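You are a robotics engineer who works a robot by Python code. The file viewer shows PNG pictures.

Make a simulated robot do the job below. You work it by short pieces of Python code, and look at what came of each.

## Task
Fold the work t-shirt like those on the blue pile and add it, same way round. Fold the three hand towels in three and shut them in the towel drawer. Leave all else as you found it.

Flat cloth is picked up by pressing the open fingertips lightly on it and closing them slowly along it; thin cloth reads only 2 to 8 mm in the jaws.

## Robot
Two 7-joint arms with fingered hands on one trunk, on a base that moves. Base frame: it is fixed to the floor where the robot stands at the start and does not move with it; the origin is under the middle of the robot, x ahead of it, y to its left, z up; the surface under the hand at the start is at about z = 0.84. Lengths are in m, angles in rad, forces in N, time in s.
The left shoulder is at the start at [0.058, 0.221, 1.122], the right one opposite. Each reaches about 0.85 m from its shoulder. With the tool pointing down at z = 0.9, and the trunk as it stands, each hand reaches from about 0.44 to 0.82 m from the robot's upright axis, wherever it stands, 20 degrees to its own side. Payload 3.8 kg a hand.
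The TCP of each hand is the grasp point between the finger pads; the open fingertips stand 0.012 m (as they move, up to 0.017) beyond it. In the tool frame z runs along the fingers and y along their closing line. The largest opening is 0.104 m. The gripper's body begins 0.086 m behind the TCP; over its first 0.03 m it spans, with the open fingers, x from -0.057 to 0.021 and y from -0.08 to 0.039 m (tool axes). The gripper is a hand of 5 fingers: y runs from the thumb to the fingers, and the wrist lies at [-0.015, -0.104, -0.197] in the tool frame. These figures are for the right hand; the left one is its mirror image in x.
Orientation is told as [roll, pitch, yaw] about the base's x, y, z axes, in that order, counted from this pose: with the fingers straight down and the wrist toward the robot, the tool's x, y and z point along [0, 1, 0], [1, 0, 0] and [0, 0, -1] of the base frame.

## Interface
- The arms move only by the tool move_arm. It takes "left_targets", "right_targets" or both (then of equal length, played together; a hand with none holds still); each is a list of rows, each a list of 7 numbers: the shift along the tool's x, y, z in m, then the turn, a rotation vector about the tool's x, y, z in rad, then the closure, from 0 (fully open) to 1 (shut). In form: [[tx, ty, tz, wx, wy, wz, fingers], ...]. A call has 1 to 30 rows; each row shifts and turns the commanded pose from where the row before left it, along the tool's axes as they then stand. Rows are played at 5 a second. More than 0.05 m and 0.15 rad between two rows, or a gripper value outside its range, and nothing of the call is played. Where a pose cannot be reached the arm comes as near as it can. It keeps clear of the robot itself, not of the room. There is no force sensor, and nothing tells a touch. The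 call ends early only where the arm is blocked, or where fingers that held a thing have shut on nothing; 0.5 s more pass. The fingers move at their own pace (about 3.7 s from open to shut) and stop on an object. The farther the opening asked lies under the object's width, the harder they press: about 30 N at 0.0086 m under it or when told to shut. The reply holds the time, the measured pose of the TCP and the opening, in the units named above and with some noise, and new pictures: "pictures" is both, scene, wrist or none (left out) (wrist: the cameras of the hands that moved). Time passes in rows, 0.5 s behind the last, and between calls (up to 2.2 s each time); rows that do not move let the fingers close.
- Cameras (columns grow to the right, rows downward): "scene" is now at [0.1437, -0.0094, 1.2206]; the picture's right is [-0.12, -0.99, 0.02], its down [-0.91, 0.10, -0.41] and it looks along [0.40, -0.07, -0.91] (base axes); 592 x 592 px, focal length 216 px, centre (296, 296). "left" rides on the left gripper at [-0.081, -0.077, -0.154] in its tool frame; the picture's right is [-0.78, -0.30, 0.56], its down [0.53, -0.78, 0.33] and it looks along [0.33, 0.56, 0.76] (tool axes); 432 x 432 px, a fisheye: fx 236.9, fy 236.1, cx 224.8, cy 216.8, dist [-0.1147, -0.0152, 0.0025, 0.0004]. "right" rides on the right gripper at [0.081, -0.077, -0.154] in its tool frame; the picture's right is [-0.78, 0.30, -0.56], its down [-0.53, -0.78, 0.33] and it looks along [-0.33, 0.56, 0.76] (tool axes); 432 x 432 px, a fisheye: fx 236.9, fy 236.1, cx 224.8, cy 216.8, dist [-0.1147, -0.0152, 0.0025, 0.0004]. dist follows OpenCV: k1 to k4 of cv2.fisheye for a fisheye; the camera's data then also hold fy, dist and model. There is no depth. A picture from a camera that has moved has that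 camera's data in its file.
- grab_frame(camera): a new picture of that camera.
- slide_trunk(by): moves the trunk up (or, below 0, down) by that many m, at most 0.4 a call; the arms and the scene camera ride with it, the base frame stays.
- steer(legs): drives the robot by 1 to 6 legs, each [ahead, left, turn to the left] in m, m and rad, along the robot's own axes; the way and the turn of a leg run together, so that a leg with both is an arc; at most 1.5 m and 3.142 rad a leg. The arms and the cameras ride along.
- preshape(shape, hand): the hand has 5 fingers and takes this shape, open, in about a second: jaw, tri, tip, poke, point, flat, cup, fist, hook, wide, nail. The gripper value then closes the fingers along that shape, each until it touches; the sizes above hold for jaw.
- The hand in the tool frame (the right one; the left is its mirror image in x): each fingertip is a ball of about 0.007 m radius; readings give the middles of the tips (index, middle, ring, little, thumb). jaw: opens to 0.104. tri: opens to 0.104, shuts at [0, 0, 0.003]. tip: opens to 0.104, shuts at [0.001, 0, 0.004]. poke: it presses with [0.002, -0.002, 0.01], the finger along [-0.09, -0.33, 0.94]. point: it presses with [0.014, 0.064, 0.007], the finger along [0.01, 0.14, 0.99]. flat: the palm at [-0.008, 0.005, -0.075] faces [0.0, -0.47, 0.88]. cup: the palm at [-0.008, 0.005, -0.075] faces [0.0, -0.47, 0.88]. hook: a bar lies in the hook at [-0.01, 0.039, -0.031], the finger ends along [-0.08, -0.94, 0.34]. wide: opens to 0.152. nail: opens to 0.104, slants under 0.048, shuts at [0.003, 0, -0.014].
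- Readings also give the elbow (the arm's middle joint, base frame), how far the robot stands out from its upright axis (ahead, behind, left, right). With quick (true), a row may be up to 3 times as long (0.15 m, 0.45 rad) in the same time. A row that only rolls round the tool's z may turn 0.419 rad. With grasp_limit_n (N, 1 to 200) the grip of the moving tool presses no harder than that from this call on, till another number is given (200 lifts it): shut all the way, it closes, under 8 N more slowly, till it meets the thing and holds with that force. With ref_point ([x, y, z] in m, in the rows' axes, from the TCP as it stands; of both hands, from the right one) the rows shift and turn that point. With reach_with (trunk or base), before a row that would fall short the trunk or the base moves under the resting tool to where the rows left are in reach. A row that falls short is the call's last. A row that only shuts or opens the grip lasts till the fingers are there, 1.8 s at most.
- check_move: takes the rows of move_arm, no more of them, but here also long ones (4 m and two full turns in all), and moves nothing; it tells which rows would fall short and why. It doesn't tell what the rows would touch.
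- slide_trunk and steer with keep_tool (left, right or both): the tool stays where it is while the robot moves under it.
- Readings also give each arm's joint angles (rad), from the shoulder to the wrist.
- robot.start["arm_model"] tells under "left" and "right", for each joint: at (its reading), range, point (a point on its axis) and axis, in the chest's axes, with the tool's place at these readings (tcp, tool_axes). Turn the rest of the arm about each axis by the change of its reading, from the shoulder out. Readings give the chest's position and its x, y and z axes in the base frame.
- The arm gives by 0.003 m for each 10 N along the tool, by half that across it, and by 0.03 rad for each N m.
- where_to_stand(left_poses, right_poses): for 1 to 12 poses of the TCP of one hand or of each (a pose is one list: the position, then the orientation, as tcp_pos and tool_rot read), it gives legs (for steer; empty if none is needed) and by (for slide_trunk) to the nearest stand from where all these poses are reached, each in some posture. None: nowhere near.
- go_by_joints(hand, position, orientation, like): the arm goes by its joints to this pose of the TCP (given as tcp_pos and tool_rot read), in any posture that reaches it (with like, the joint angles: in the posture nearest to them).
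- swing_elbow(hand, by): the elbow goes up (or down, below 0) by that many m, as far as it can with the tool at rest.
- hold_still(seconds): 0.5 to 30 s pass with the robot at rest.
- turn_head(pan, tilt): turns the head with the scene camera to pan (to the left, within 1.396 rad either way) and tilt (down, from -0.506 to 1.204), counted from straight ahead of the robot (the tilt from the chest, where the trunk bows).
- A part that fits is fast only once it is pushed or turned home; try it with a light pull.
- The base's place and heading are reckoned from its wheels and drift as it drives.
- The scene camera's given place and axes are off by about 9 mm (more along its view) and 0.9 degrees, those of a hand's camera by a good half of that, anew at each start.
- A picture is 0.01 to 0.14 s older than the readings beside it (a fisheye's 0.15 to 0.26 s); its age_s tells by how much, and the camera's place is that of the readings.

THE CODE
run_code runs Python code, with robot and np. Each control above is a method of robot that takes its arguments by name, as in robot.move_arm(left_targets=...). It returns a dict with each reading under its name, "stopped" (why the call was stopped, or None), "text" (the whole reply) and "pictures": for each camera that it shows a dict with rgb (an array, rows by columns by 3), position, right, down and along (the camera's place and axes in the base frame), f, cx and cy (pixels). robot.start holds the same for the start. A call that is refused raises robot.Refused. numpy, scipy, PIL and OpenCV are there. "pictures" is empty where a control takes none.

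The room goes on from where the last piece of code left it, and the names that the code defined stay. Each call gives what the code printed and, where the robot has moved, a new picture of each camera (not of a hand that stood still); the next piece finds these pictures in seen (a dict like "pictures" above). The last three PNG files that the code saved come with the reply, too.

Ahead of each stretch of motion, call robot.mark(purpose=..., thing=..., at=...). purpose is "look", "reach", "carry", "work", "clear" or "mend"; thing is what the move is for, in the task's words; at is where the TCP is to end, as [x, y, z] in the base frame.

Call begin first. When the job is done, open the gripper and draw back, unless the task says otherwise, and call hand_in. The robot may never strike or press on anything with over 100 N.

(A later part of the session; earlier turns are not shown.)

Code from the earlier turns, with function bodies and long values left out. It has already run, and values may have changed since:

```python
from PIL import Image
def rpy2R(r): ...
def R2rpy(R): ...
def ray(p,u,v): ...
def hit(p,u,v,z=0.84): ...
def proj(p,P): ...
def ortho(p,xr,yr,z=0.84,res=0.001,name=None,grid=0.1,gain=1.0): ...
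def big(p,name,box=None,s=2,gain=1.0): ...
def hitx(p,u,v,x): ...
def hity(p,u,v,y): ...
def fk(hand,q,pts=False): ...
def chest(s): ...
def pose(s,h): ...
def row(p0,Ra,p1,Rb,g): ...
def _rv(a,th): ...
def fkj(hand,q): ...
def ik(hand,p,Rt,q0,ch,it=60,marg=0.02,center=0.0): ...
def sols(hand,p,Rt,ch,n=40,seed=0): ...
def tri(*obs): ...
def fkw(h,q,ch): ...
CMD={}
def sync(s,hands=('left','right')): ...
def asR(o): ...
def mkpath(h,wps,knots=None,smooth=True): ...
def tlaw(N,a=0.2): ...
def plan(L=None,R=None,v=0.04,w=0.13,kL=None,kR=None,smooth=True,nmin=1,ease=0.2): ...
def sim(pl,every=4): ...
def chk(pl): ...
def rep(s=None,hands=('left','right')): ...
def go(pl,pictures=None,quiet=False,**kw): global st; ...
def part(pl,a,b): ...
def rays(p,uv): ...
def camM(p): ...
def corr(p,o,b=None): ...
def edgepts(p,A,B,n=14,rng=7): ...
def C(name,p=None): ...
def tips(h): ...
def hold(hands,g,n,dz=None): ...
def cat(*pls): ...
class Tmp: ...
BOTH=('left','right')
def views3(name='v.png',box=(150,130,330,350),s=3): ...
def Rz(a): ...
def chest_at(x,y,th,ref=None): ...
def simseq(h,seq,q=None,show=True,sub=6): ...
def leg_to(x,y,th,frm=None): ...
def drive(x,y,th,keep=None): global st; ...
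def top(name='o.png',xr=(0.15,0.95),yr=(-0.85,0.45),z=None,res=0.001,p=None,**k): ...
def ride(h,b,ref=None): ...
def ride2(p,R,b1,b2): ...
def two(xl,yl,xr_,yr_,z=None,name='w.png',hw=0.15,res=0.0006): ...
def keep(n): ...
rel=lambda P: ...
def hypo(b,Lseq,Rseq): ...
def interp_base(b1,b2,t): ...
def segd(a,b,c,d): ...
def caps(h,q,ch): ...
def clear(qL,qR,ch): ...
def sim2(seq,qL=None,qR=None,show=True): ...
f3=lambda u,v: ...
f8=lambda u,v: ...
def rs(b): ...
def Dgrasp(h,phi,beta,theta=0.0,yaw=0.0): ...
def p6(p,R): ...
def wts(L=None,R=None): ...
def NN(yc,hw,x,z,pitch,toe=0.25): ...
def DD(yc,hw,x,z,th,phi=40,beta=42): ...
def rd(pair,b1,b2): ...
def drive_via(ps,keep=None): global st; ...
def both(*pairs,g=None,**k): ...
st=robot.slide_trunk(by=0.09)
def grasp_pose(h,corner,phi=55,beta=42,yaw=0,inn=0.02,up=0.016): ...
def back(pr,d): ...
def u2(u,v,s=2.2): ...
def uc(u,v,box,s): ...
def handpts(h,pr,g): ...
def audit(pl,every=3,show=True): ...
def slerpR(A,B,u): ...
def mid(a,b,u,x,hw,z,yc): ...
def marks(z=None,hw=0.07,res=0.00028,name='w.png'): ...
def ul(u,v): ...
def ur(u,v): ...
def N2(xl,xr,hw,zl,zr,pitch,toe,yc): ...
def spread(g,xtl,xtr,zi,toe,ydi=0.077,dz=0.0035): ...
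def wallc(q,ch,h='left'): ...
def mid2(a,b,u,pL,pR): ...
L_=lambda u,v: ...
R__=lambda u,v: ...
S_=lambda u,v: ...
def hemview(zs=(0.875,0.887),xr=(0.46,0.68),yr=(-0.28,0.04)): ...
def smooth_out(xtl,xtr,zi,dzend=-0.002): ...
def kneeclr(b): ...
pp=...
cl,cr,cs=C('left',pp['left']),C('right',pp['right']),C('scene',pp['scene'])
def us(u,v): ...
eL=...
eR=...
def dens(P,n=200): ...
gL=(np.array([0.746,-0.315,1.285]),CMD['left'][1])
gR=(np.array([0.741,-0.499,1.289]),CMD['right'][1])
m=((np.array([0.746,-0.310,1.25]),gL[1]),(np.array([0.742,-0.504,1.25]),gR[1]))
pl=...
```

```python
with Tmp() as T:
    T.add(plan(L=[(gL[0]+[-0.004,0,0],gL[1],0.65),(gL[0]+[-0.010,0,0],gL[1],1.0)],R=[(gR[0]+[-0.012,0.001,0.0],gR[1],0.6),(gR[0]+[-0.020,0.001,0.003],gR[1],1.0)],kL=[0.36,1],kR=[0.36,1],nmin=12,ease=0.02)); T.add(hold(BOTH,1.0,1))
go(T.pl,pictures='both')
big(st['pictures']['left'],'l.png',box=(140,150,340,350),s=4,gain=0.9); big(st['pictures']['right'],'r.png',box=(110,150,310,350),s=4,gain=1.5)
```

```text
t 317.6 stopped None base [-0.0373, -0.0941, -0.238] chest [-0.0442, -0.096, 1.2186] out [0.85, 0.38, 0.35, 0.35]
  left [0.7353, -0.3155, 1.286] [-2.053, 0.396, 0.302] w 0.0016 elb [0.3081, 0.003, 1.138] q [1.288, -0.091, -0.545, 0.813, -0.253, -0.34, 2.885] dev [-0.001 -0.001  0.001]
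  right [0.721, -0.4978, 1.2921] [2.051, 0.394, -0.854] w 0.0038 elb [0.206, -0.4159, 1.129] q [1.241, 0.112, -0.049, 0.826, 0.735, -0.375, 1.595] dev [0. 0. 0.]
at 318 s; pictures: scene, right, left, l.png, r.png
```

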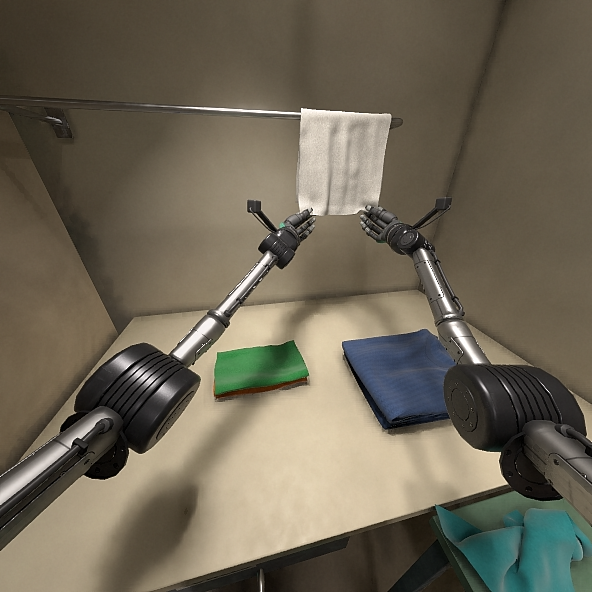

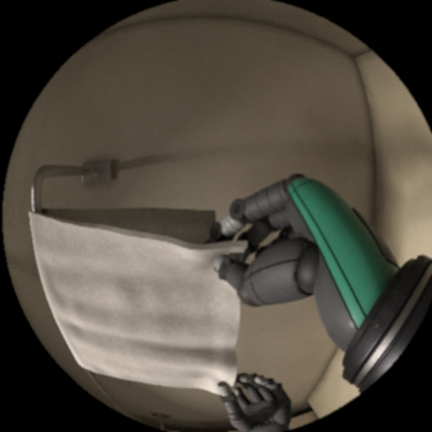

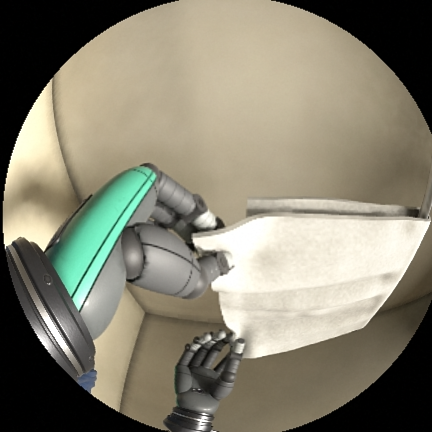

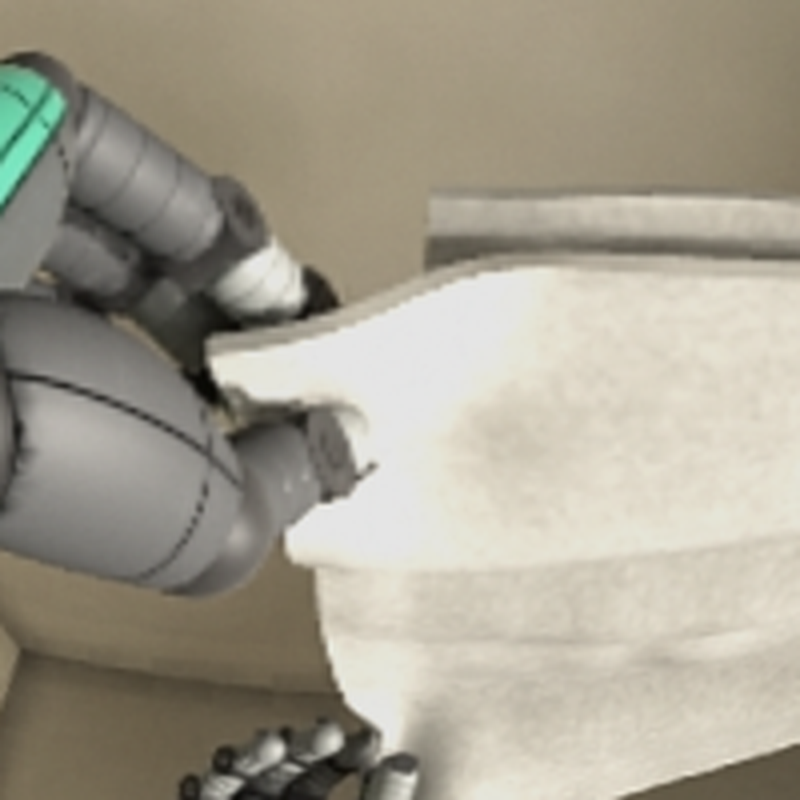

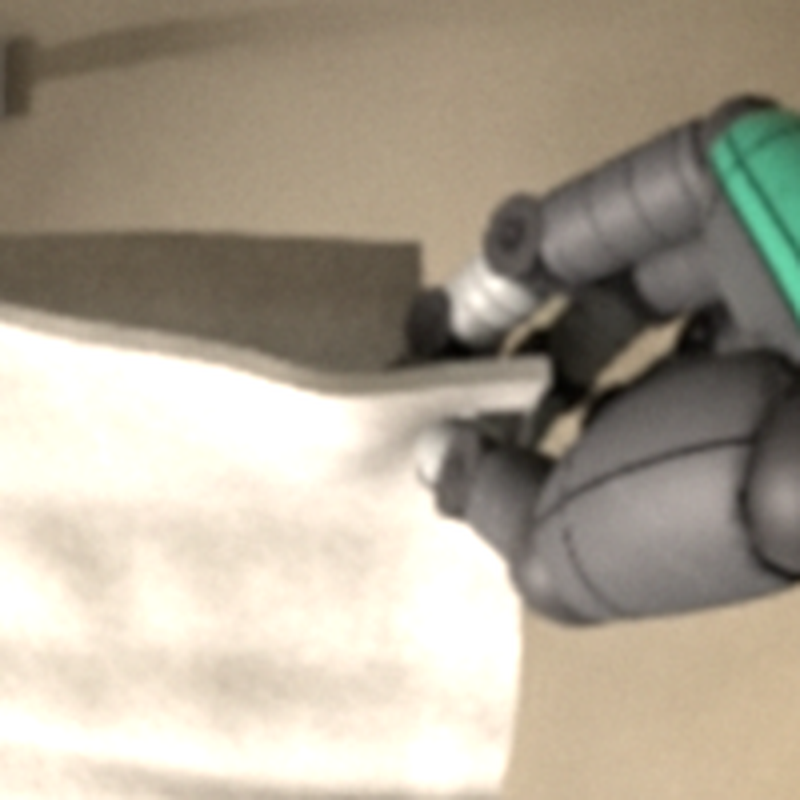

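```python
b0=tuple(st['robot x, y, heading']); W=(-0.19,-0.135,0.0); YC=-0.126
p2=rd(DD(YC,0.093,0.322,1.43,3,55,42),W,b0); print(p2[0][0],p2[1][0])
A=(CMD['left'][:2],CMD['right'][:2])
m=mid2(A,p2,0.4,[0.632,-0.262,1.362],[0.605,-0.444,1.365])
PL=both(m,p2,g=1.0,v=0.025)
audit(PL,2); chk(PL)
```

```text
[ 0.484 -0.116  1.43 ] [ 0.44  -0.296  1.43 ]
1  l [ 0.718 -0.308  1.3  ] g1.00 q [ 1.24 -0.04 -0.57  0.98 -0.19 -0.45  2.85] elb [0.31 0.02 1.12] low 1.204 r [ 0.701 -0.491  1.306] g1.00 q [ 1.17  0.1  -0.    1.01  0.57 -0.48  1.73] elb [ 0.2  -0.41  1.11] low 1.210 0.125
3  l [ 0.685 -0.293  1.326] g1.00 q [ 1.19  0.02 -0.59  1.23 -0.13 -0.63  2.81] elb [0.31 0.04 1.11] low 1.230 r [ 0.664 -0.476  1.331] g1.00 q [ 1.08  0.06  0.04  1.28  0.41 -0.65  1.87] elb [ 0.19 -0.4   1.08] low 1.235 0.125
5  l [ 0.652 -0.275  1.35 ] g1.00 q [ 1.16  0.08 -0.58  1.44 -0.08 -0.79  2.78] elb [0.31 0.05 1.1 ] low 1.254 r [ 0.627 -0.457  1.353] g1.00 q [ 1.02  0.04  0.05  1.49  0.32 -0.8   1.95] elb [ 0.19 -0.39  1.07] low 1.258 0.125
7  l [ 0.62  -0.254  1.369] g1.00 q [ 1.13  0.12 -0.57  1.61 -0.05 -0.93  2.75] elb [0.31 0.07 1.09] low 1.273 r [ 0.592 -0.436  1.372] g1.00 q [ 0.98  0.01  0.04  1.67  0.25 -0.94  2.02] elb [ 0.18 -0.38  1.06] low 1.276 0.125
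9  l [ 0.589 -0.229  1.386] g1.00 q [ 1.11  0.17 -0.54  1.77 -0.01 -1.06  2.73] elb [0.31 0.08 1.09] low 1.291 r [ 0.557 -0.411  1.388] g1.00 q [ 0.95 -0.03  0.01  1.83  0.18 -1.07  2.08] elb [ 0.18 -0.37  1.05] low 1.293 0.125
11  l [ 0.558 -0.201  1.402] g1.00 q [ 1.1   0.22 -0.51  1.92  0.03 -1.19  2.71] elb [0.31 0.1  1.09] low 1.307 r [ 0.522 -0.382  1.403] g1.00 q [ 0.94 -0.06 -0.03  1.97  0.11 -1.2   2.13] elb [ 0.18 -0.36  1.05] low 1.308 0.125
13  l [ 0.528 -0.169  1.415] g1.00 q [ 1.09  0.26 -0.46  2.06  0.09 -1.31  2.69] elb [0.31 0.11 1.09] low 1.321 r [ 0.489 -0.35   1.416] g1.00 q [ 0.94 -0.1  -0.09  2.09  0.03 -1.33  2.18] elb [ 0.18 -0.35  1.05] low 1.321 0.125
15  l [ 0.499 -0.135  1.426] g1.00 q [ 1.09  0.31 -0.39  2.19  0.15 -1.43  2.67] elb [0.31 0.13 1.09] low 1.331 r [ 0.457 -0.316  1.426] g1.00 q [ 0.95 -0.15 -0.17  2.19 -0.06 -1.45  2.22] elb [ 0.19 -0.33  1.05] low 1.331 0.125
17  l [ 0.484 -0.116  1.43 ] g1.00 q [ 1.08  0.34 -0.35  2.25  0.2  -1.49  2.66] elb [0.31 0.13 1.09] low 1.336 r [ 0.44  -0.296  1.43 ] g1.00 q [ 0.97 -0.17 -0.22  2.23 -0.12 -1.51  2.25] elb [ 0.19 -0.32  1.06] low 1.336 0.125
rows 18 minclear (np.float64(0.125), 'hand', 'hand') err 0.0001 Lelb ymax 0.135 zmin 1.089 Relb ymin -0.414 zmin 1.050
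CHECK: every row is in reach
at 319 s; pictures: scene
```

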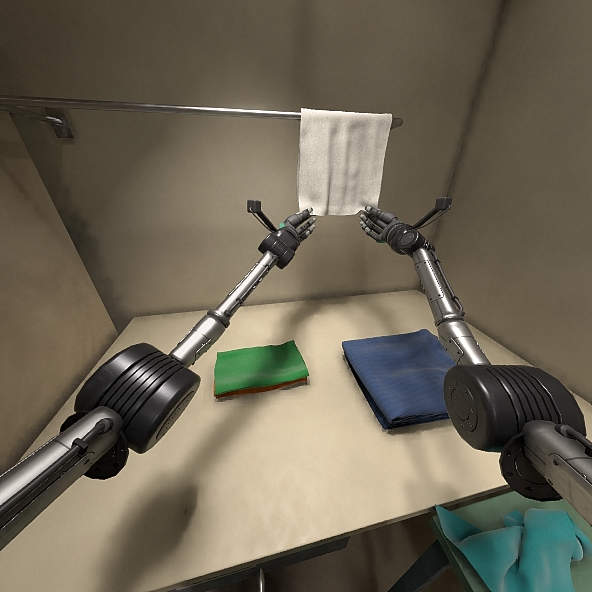

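```python
robot.mark(purpose='carry',thing='white hand towel',at=[0.322,YC+0.093,1.43])
ok=go(PL,pictures='both')
big(st['pictures']['scene'],'s.png',s=1.2)
if ok:
    drive(*W)
    for h in BOTH: CMD[h][2]=1.0
```

```text
t 323.6 stopped None base [-0.0373, -0.0941, -0.238] chest [-0.0443, -0.0957, 1.219] out [0.53, 0.38, 0.35, 0.35]
  left [0.4841, -0.1158, 1.4312] [-2.019, 0.436, 0.408] w 0.0001 elb [0.3081, 0.118, 1.084] q [1.063, 0.272, -0.316, 2.253, 0.164, -1.499, 2.602] dev [-0.    -0.     0.001]
  right [0.4404, -0.2968, 1.4299] [2.016, 0.436, -0.887] w 0.0029 elb [0.181, -0.4289, 1.0848] q [1.079, 0.206, -0.37, 2.234, 0.087, -1.518, 2.606] dev [-0. -0. -0.]
t 325.5 stopped None base [-0.1868, -0.1352, 0.009] chest [-0.1948, -0.1384, 1.2188] out [0.54, 0.35, 0.35, 0.33]
  left [0.3236, -0.0299, 1.4291] [-2.018, 0.44, 0.653] w 0.0 elb [0.0919, 0.1529, 1.0841] q [1.063, 0.272, -0.316, 2.253, 0.164, -1.499, 2.602] dev [-0.161  0.086 -0.001]
  right [0.3248, -0.2164, 1.4283] [2.013, 0.44, -0.644] w 0.0029 elb [0.1011, -0.4079, 1.0848] q [1.077, 0.206, -0.37, 2.234, 0.087, -1.52, 2.606] dev [-0.116  0.08  -0.002]
at 326 s; pictures: scene, right, left, s.png
```

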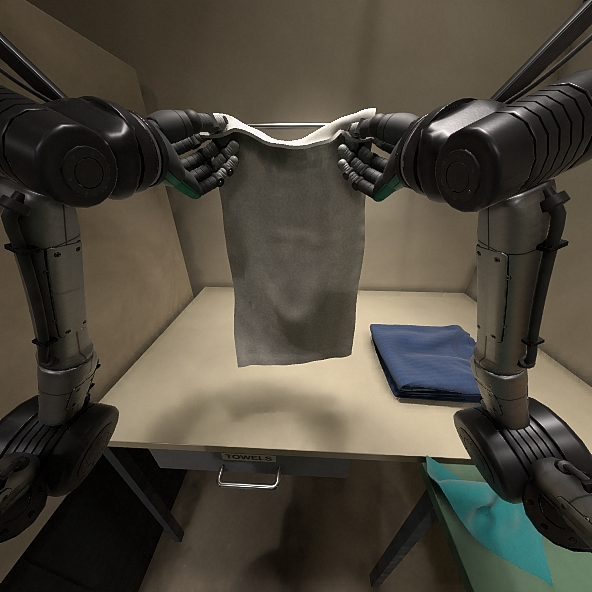

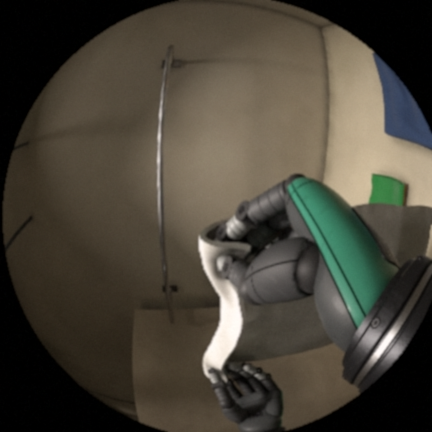

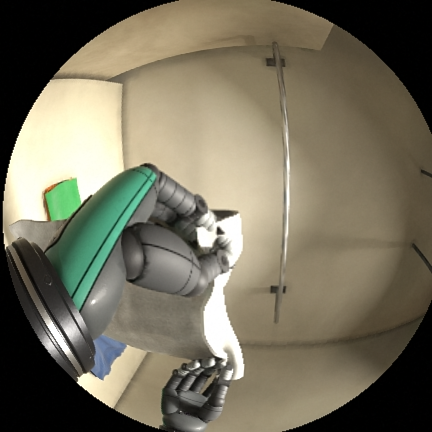

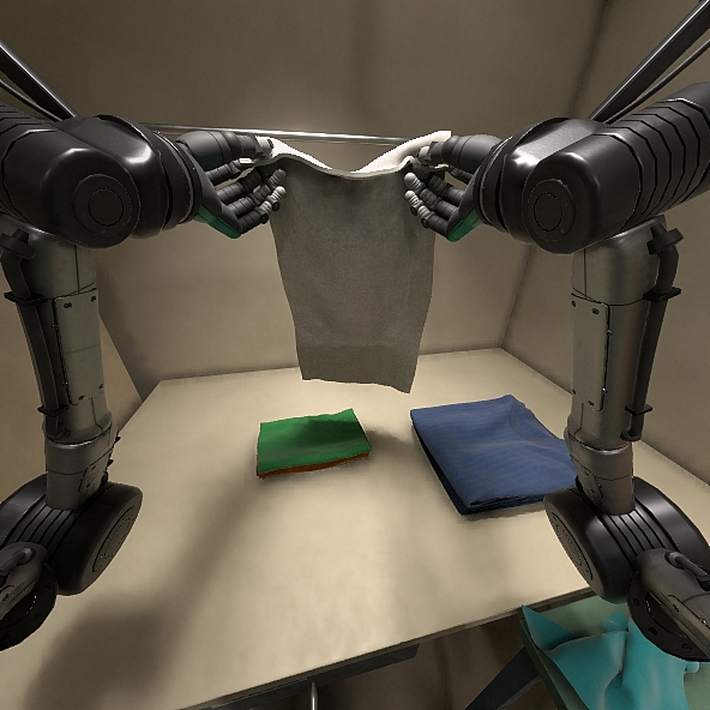

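```python
pp={c:robot.grab_frame(camera=c)['pictures'][c] for c in ('scene','left','right')}
big(pp['left'],'l.png',box=(0,150,200,430),s=3,gain=0.9); big(pp['right'],'r.png',box=(232,150,432,430),s=3,gain=1.3); big(pp['scene'],'s.png',box=(200,280,400,420),s=4)
```

```text
at 328 s; pictures: l.png, r.png, s.png
```

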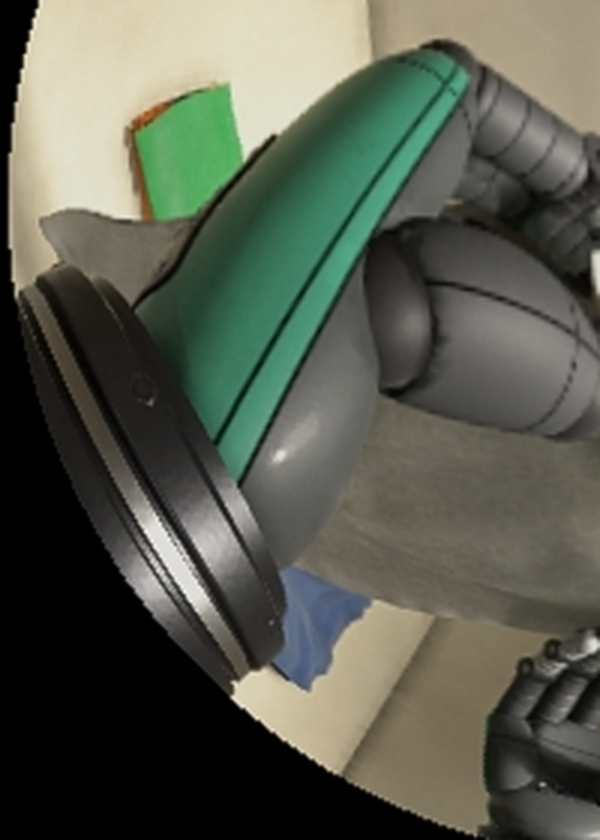

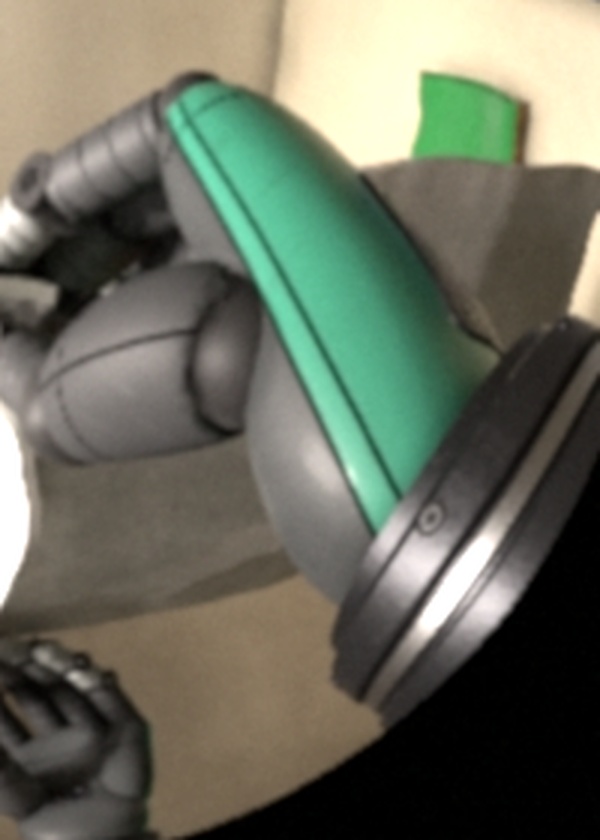

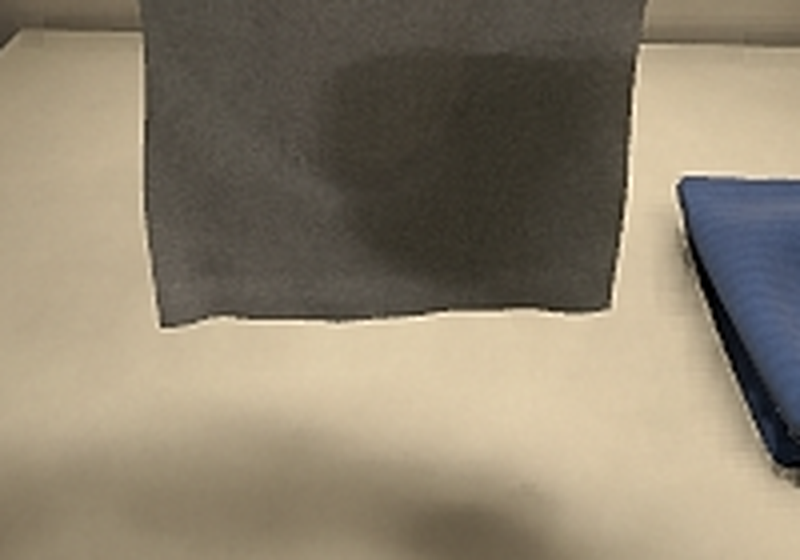

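```python
pp={c:robot.grab_frame(camera=c)['pictures'][c] for c in ('scene','left','right')}
a=np.array(Image.fromarray(pp['left']['rgb']).crop((0,150,280,400)).resize((840,750),Image.LANCZOS)); b=np.array(Image.fromarray(np.clip(pp['right']['rgb']*1.3,0,255).astype(np.uint8)).crop((152,150,432,400)).resize((840,750),Image.LANCZOS))
Image.fromarray(a).save('l.png'); Image.fromarray(b).save('r.png'); big(pp['scene'],'s.png',box=(190,90,400,400),s=3)
```

```text
at 330 s; pictures: l.png, r.png, s.png
```

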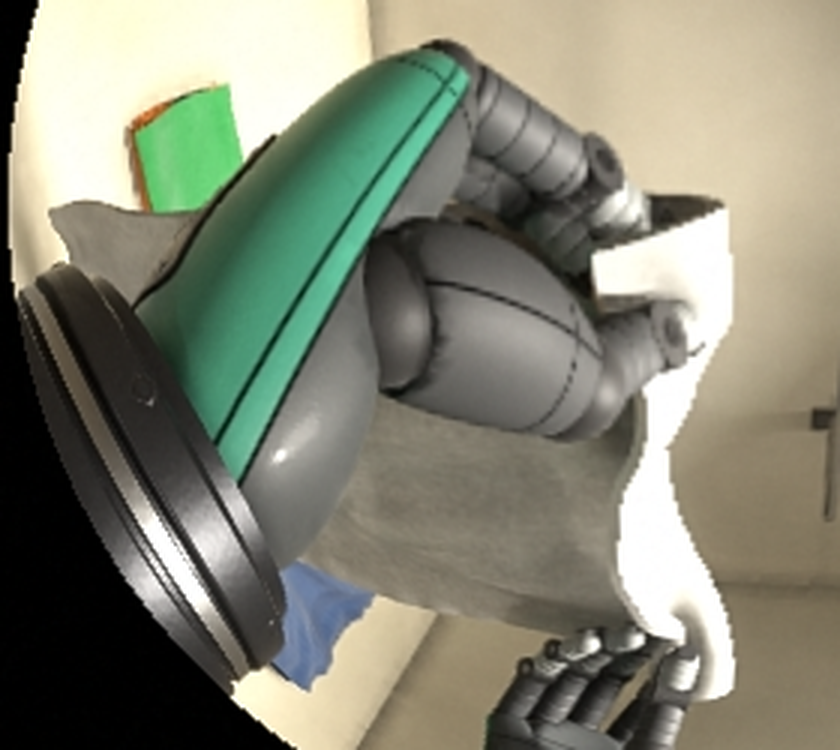

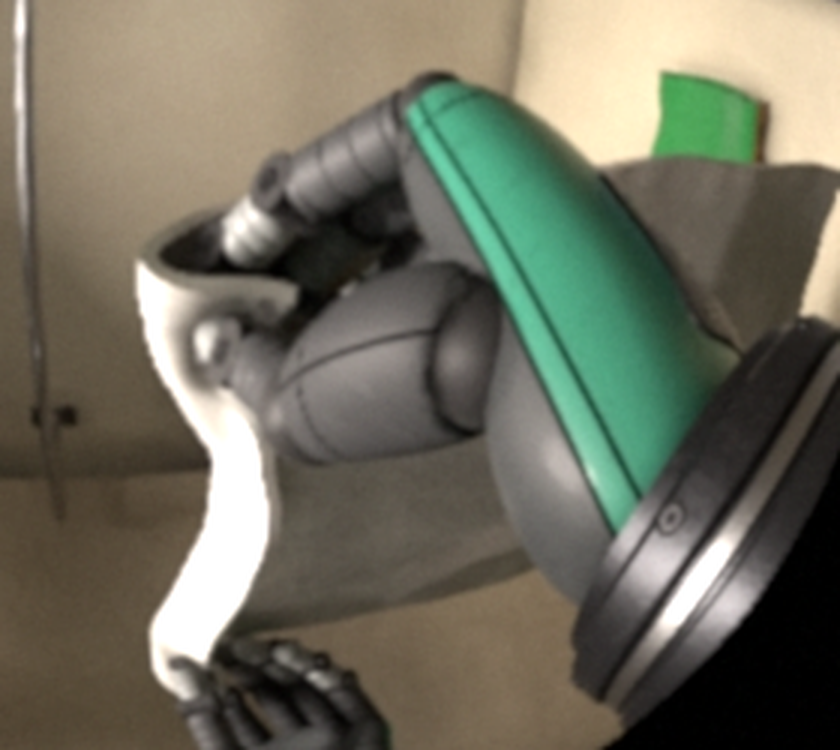

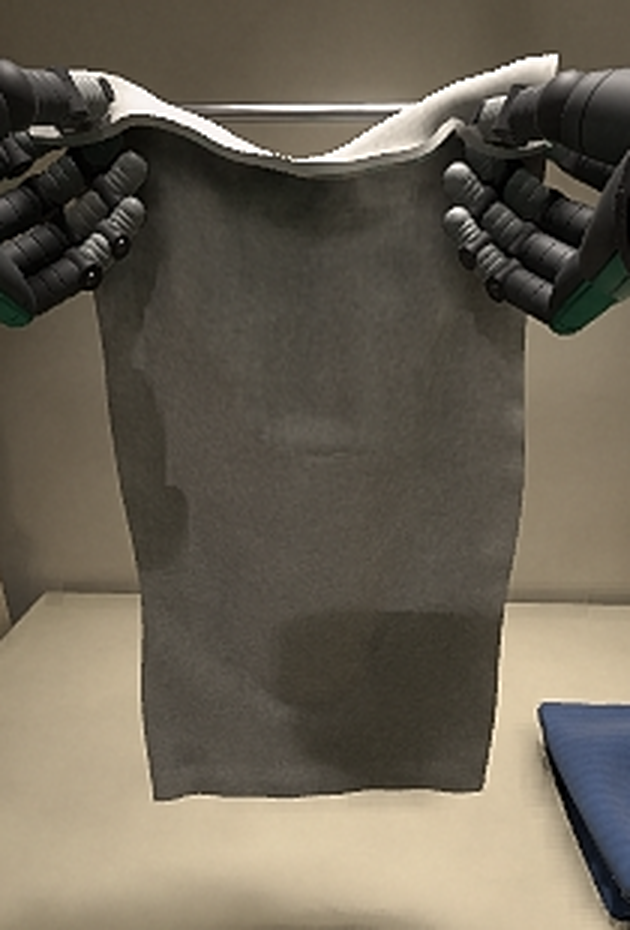

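```python
cl,cr,cs=C('left',pp['left']),C('right',pp['right']),C('scene',pp['scene'])
L_=lambda u,v: uc(u,v,(0,150),3); R__=lambda u,v: uc(u,v,(152,150),3); S_=lambda u,v: uc(u,v,(190,90),3)
print('tip',tri((cl,*L_(50,213)),(cs,*S_(154,799))),tri((cr,*R__(843,174)),(cs,*S_(484,791))))
print('stack',hit(cl,*L_(135,131),0.88),hit(cl,*L_(228,85),0.872),hit(cr,*R__(757,102),0.88),hit(cr,*R__(661,72),0.872),'orange',hit(cl,*L_(133,122),0.86),hit(cr,*R__(766,105),0.86))
print('pile corner',hit(cs,*S_(540,705),0.90))
```

```text
tip (array([ 0.316, -0.013,  1.011]), np.float64(0.0001)) (array([ 0.324, -0.264,  1.017]), np.float64(0.0009))
stack [ 0.506 -0.009  0.88 ] [ 0.666 -0.006  0.872] [ 0.513 -0.268  0.88 ] [ 0.674 -0.257  0.872] orange [ 0.516 -0.001  0.86 ] [ 0.511 -0.268  0.86 ]
pile corner [ 0.597 -0.403  0.9  ]
at 330 s; pictures: none, as the robot has not moved
```

```python
out=[]
for i in range(4):
    r=robot.grab_frame(camera='scene'); p=r['pictures']['scene']['rgb'].astype(int).sum(2)
    col=lambda c: 330+int(np.argmax(p[330:400,c]>380))
    print([col(c) for c in (246,270,295,320,345)])
pp={c:robot.grab_frame(camera=c)['pictures'][c] for c in ('scene','left','right')}
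big(pp['left'],'l.png',box=(0,150,140,300),s=4); big(pp['right'],'r.png',box=(292,150,432,300),s=4,gain=1.3); big(pp['scene'],'s.png',box=(200,280,400,420),s=4)
```

```text
[352, 353, 353, 354, 354]
[352, 353, 352, 354, 354]
[352, 353, 352, 352, 354]
[352, 353, 353, 354, 354]
at 332 s; pictures: l.png, r.png, s.png
```

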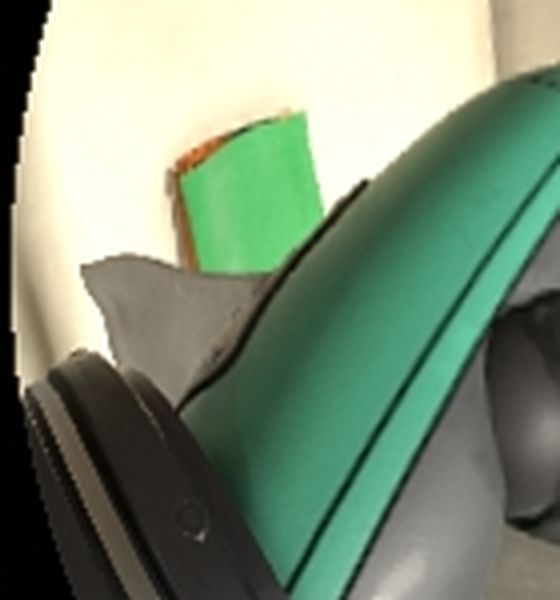

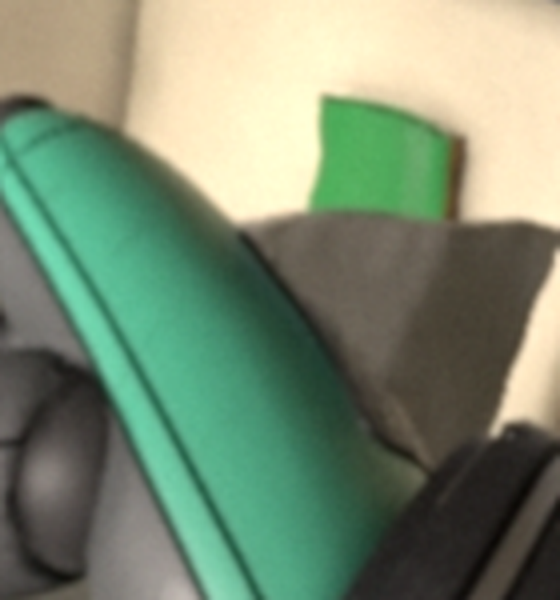

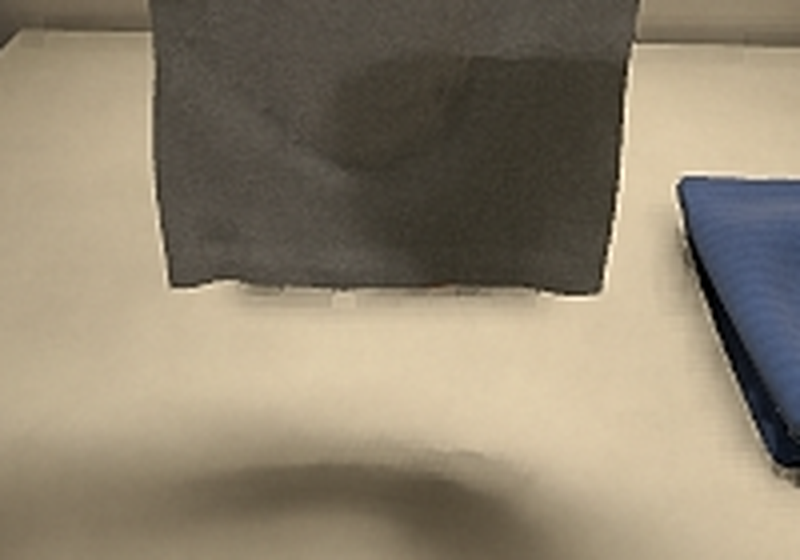

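```python
cl,cr,cs=C('left',pp['left']),C('right',pp['right']),C('scene',pp['scene'])
print('tip',tri((cl,*uc(81,268,(0,150),4)),(cs,*uc(171,289,(200,280),4))),tri((cr,*uc(566,232,(292,150),4)),(cs,*uc(602,295,(200,280),4))))
pp={c:robot.grab_frame(camera=c)['pictures'][c] for c in ('scene','left','right')}
big(pp['left'],'l.png',box=(0,150,140,300),s=4); big(pp['right'],'r.png',box=(292,150,432,300),s=4,gain=1.3); big(pp['scene'],'s.png',box=(200,280,400,420),s=4)
```

```text
tip (array([ 0.333, -0.011,  1.007]), np.float64(0.0004)) (array([ 0.324, -0.264,  1.016]), np.float64(0.0006))
at 332 s; pictures: l.png, r.png, s.png
```

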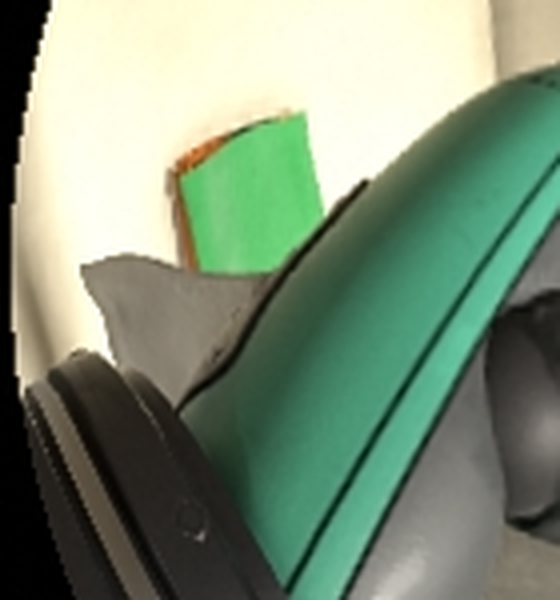

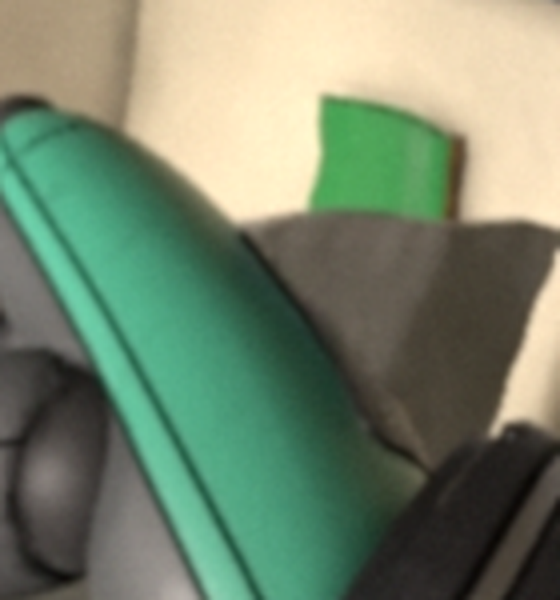

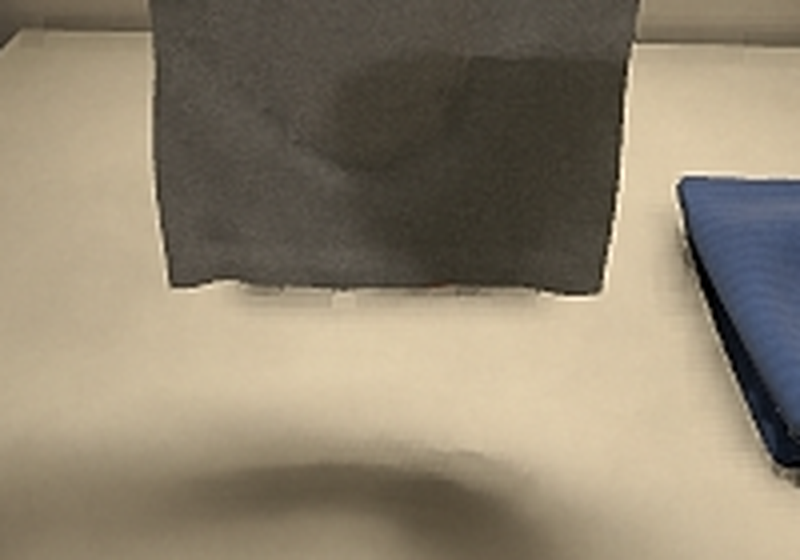

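```python
YC=-0.121
pl=both(DD(YC,0.095,0.338,1.35,14,55,42),DD(YC,0.096,0.357,1.28,25,55,42),DD(YC,0.096,0.423,1.21,34,55,42),DD(YC,0.096,0.513,1.135,42,55,42),DD(YC,0.096,0.598,1.062,48,55,42),g=1.0,v=0.021)
audit(pl,show=False)
robot.mark(purpose='work',thing='white hand towel',at=[0.598,YC+0.096,1.062])
if chk(pl): go(pl,pictures='both'); keep('w_lay')
top('o.png',(0.25,0.8),(-0.4,0.15),res=0.0007,grid=0.05)
```

```text
rows 27 minclear (np.float64(0.126), 'hand', 'hand') err 0.0002 Lelb ymax 0.162 zmin 1.024 Relb ymin -0.412 zmin 1.024
CHECK: every row is in reach
t 338.2 stopped None base [-0.1869, -0.1352, 0.007] chest [-0.1983, -0.1393, 1.2191] out [0.81, 0.35, 0.34, 0.33]
  left [0.5961, -0.0256, 1.0649] [-1.209, 0.939, 1.196] w 0.0 elb [0.105, 0.0981, 1.09] q [1.107, 0.087, -0.365, 0.97, 0.339, -1.08, 2.379] dev [-0.002 -0.001  0.003]
  right [0.5952, -0.2177, 1.0643] [1.208, 0.94, -1.199] w 0.0027 elb [0.108, -0.357, 1.09] q [1.107, 0.031, -0.368, 0.962, 0.267, -1.084, 2.435] dev [-0.003 -0.001  0.002]
at 338 s; pictures: scene, right, left, o.png
```

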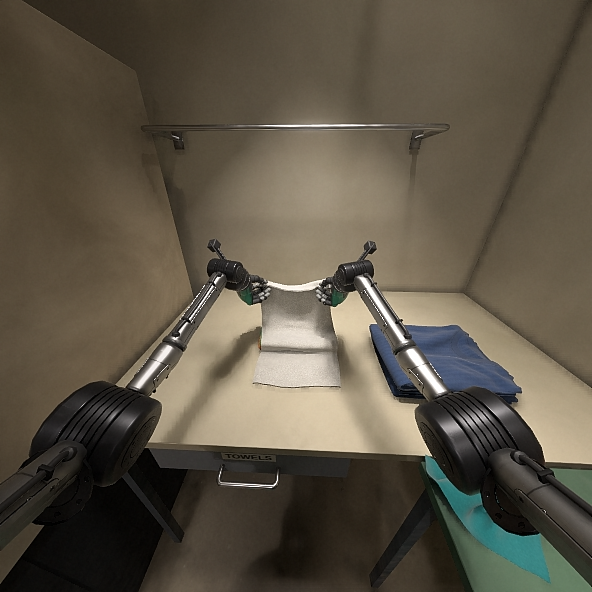

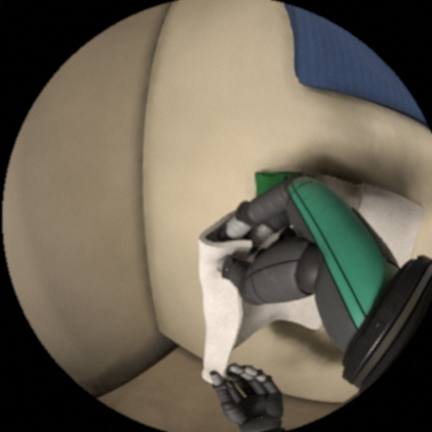

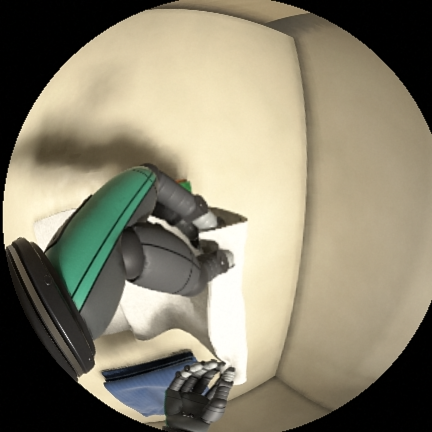

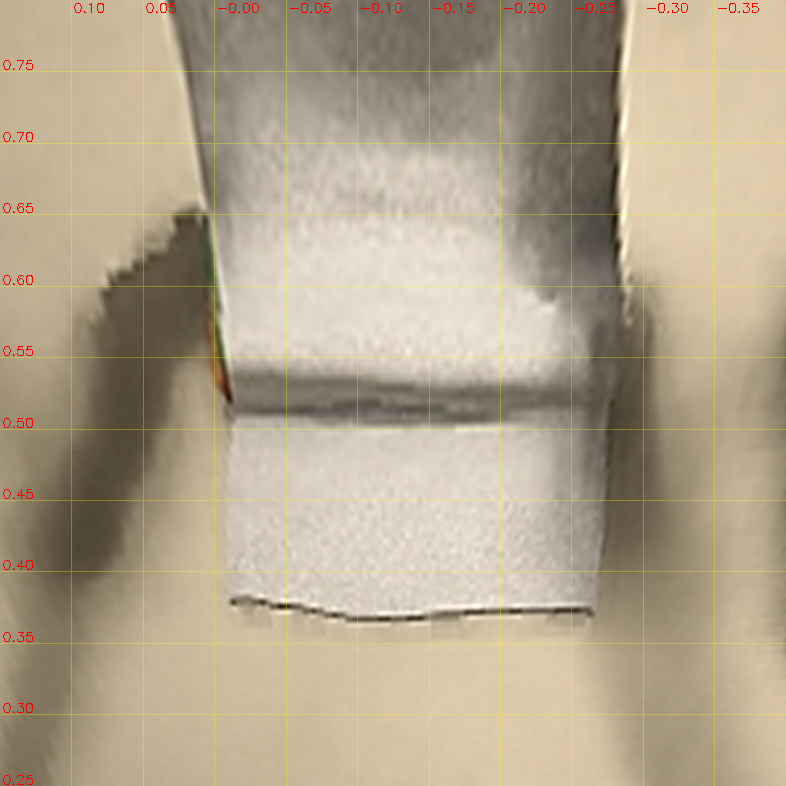

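```python
YC=-0.124
pl=both(DD(YC,0.096,0.611,1.018,50,55,42),DD(YC,0.096,0.598,0.975,57,55,42),DD(YC,0.096,0.552,0.942,66,55,42),g=1.0,v=0.016)
robot.mark(purpose='work',thing='white hand towel',at=[0.552,YC+0.096,0.942])
if chk(pl): go(pl,pictures='both'); keep('w_f1')
top('o.png',(0.25,0.8),(-0.4,0.15),res=0.0007,grid=0.05)
two(0.56,-0.01,0.56,-0.26,hw=0.15,res=0.0006,z=0.88)
```

```text
CHECK: every row is in reach
t 340.9 stopped None base [-0.1869, -0.1352, 0.007] chest [-0.1984, -0.1393, 1.2192] out [0.76, 0.35, 0.34, 0.33]
  left [0.5502, -0.0282, 0.9439] [-0.654, 0.983, 1.657] w 0.0 elb [0.094, 0.095, 1.0699] q [1.028, 0.079, -0.389, 0.895, 0.393, -1.236, 2.395] dev [-0.002 -0.     0.002]
  right [0.5489, -0.2213, 0.9442] [0.656, 0.984, -1.658] w 0.0027 elb [0.096, -0.358, 1.068] q [1.021, 0.035, -0.386, 0.899, 0.34, -1.239, 2.44] dev [-0.003 -0.001  0.002]
at 341 s; pictures: scene, right, left, o.png, w.png
```

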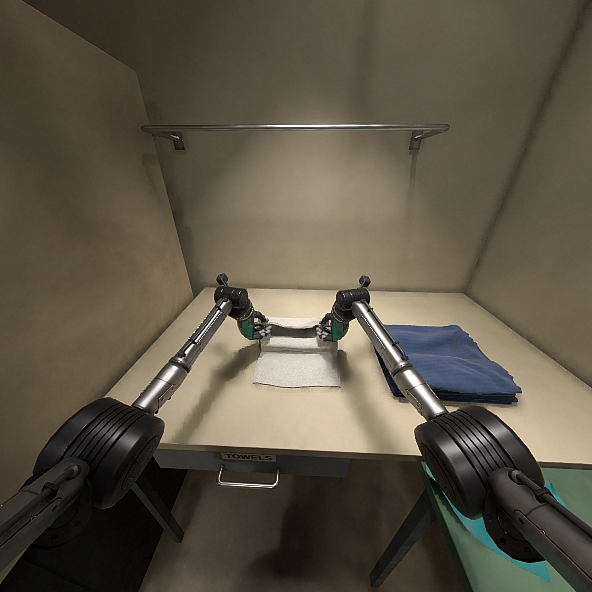

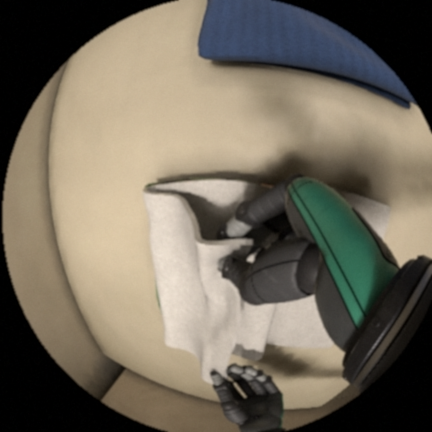

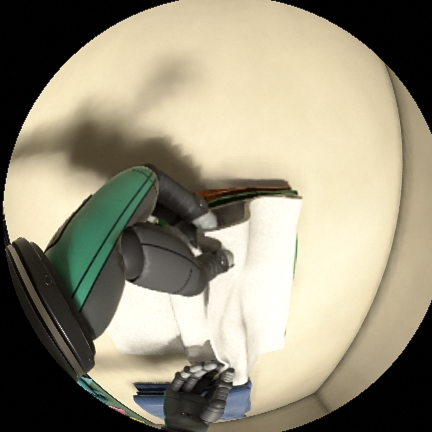

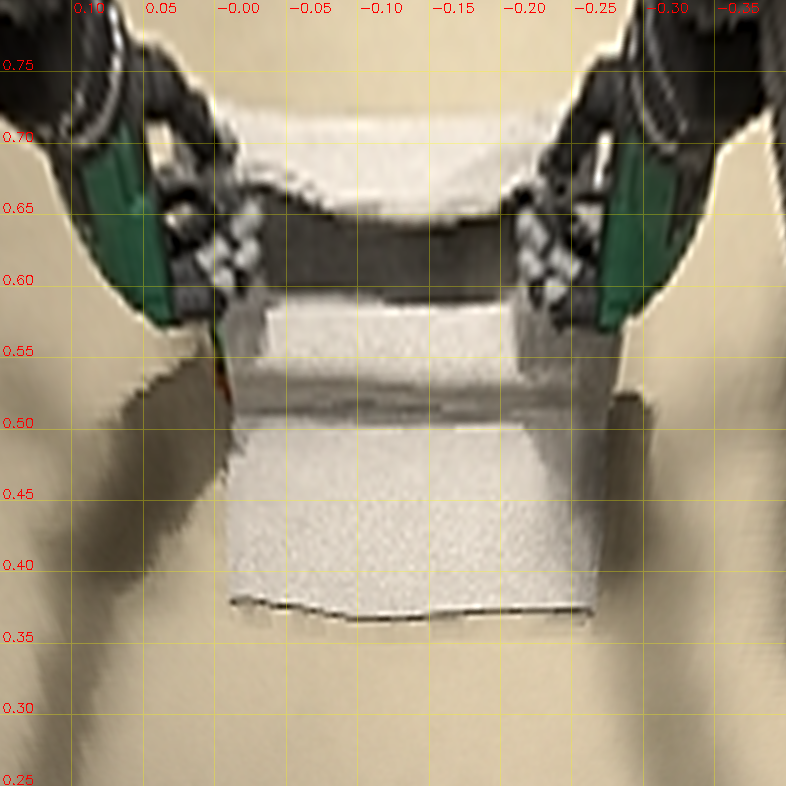

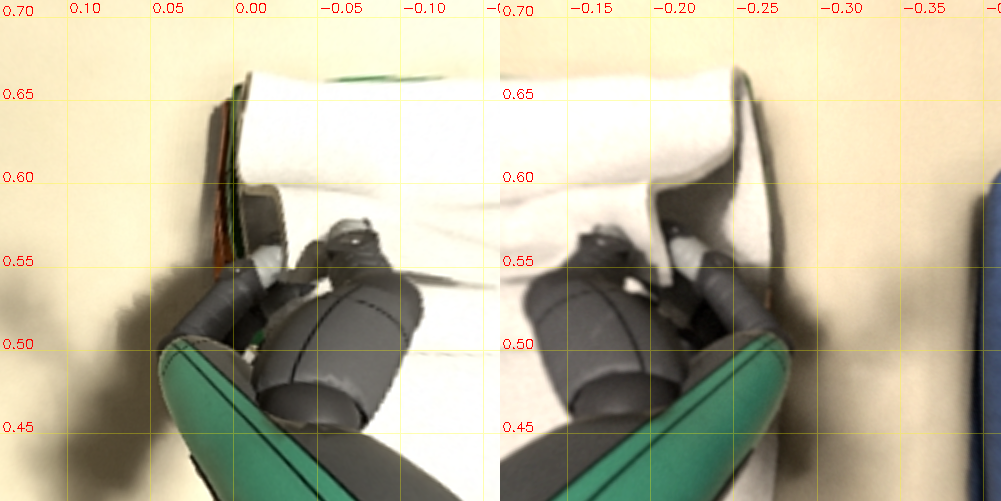

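```python
YT=-0.138
A=DD(YC,0.15,0.508,0.950,68,55,42); B=N2(0.410,0.406,0.09,0.872,0.872,0,0.4,YT)
with Tmp() as T:
    T.add(both(DD(YC,0.098,0.541,0.940,67,55,42),g=0.75,nmin=5,ease=0.1))
    T.add(both(A,mid(A,B,0.25,0.468,0.17,0.965,-0.127),mid(A,B,0.6,0.428,0.165,0.955,-0.132),mid(A,B,0.88,0.41,0.125,0.916,YT),B,g=[0.72,0.62,0.6,0.6,0.6],kn=[0.17,0.38,0.62,0.83,1],v=0.025,w=0.145))
PL=T.pl; audit(PL,show=False); N=len(PL['left'][0])
robot.mark(purpose='clear',thing='white hand towel',at=[0.497,YC+0.16,0.955])
go(part(PL,0,13),pictures='both'); keep('w_rel')
top('o.png',(0.25,0.75),(-0.4,0.15),res=0.0007,grid=0.05)
two(0.56,-0.02,0.56,-0.24,hw=0.13,res=0.0005,z=0.89)
big(st['pictures']['left'],'l.png',box=(170,190,370,340),s=4.5,gain=0.9)
```

```text
rows 37 minclear (np.float64(0.027), 'cam', 'cam') err 0.0002 Lelb ymax 0.228 zmin 1.032 Relb ymin -0.502 zmin 1.028
t 344.0 stopped None base [-0.1869, -0.1352, 0.007] chest [-0.1985, -0.1393, 1.2192] out [0.7, 0.35, 0.36, 0.35]
  left [0.4957, 0.0309, 0.9557] [-0.615, 0.955, 1.639] w 0.0308 elb [0.058, 0.155, 1.034] q [0.852, 0.286, -0.367, 1.283, 0.515, -1.426, 2.361] dev [-0.003 -0.001  0.002]
  right [0.4951, -0.2816, 0.956] [0.616, 0.955, -1.641] w 0.032 elb [0.0622, -0.418, 1.0291] q [0.841, 0.239, -0.365, 1.3, 0.459, -1.44, 2.398] dev [-0.004  0.     0.002]
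at 344 s; pictures: scene, right, left, o.png, w.png, l.png
```

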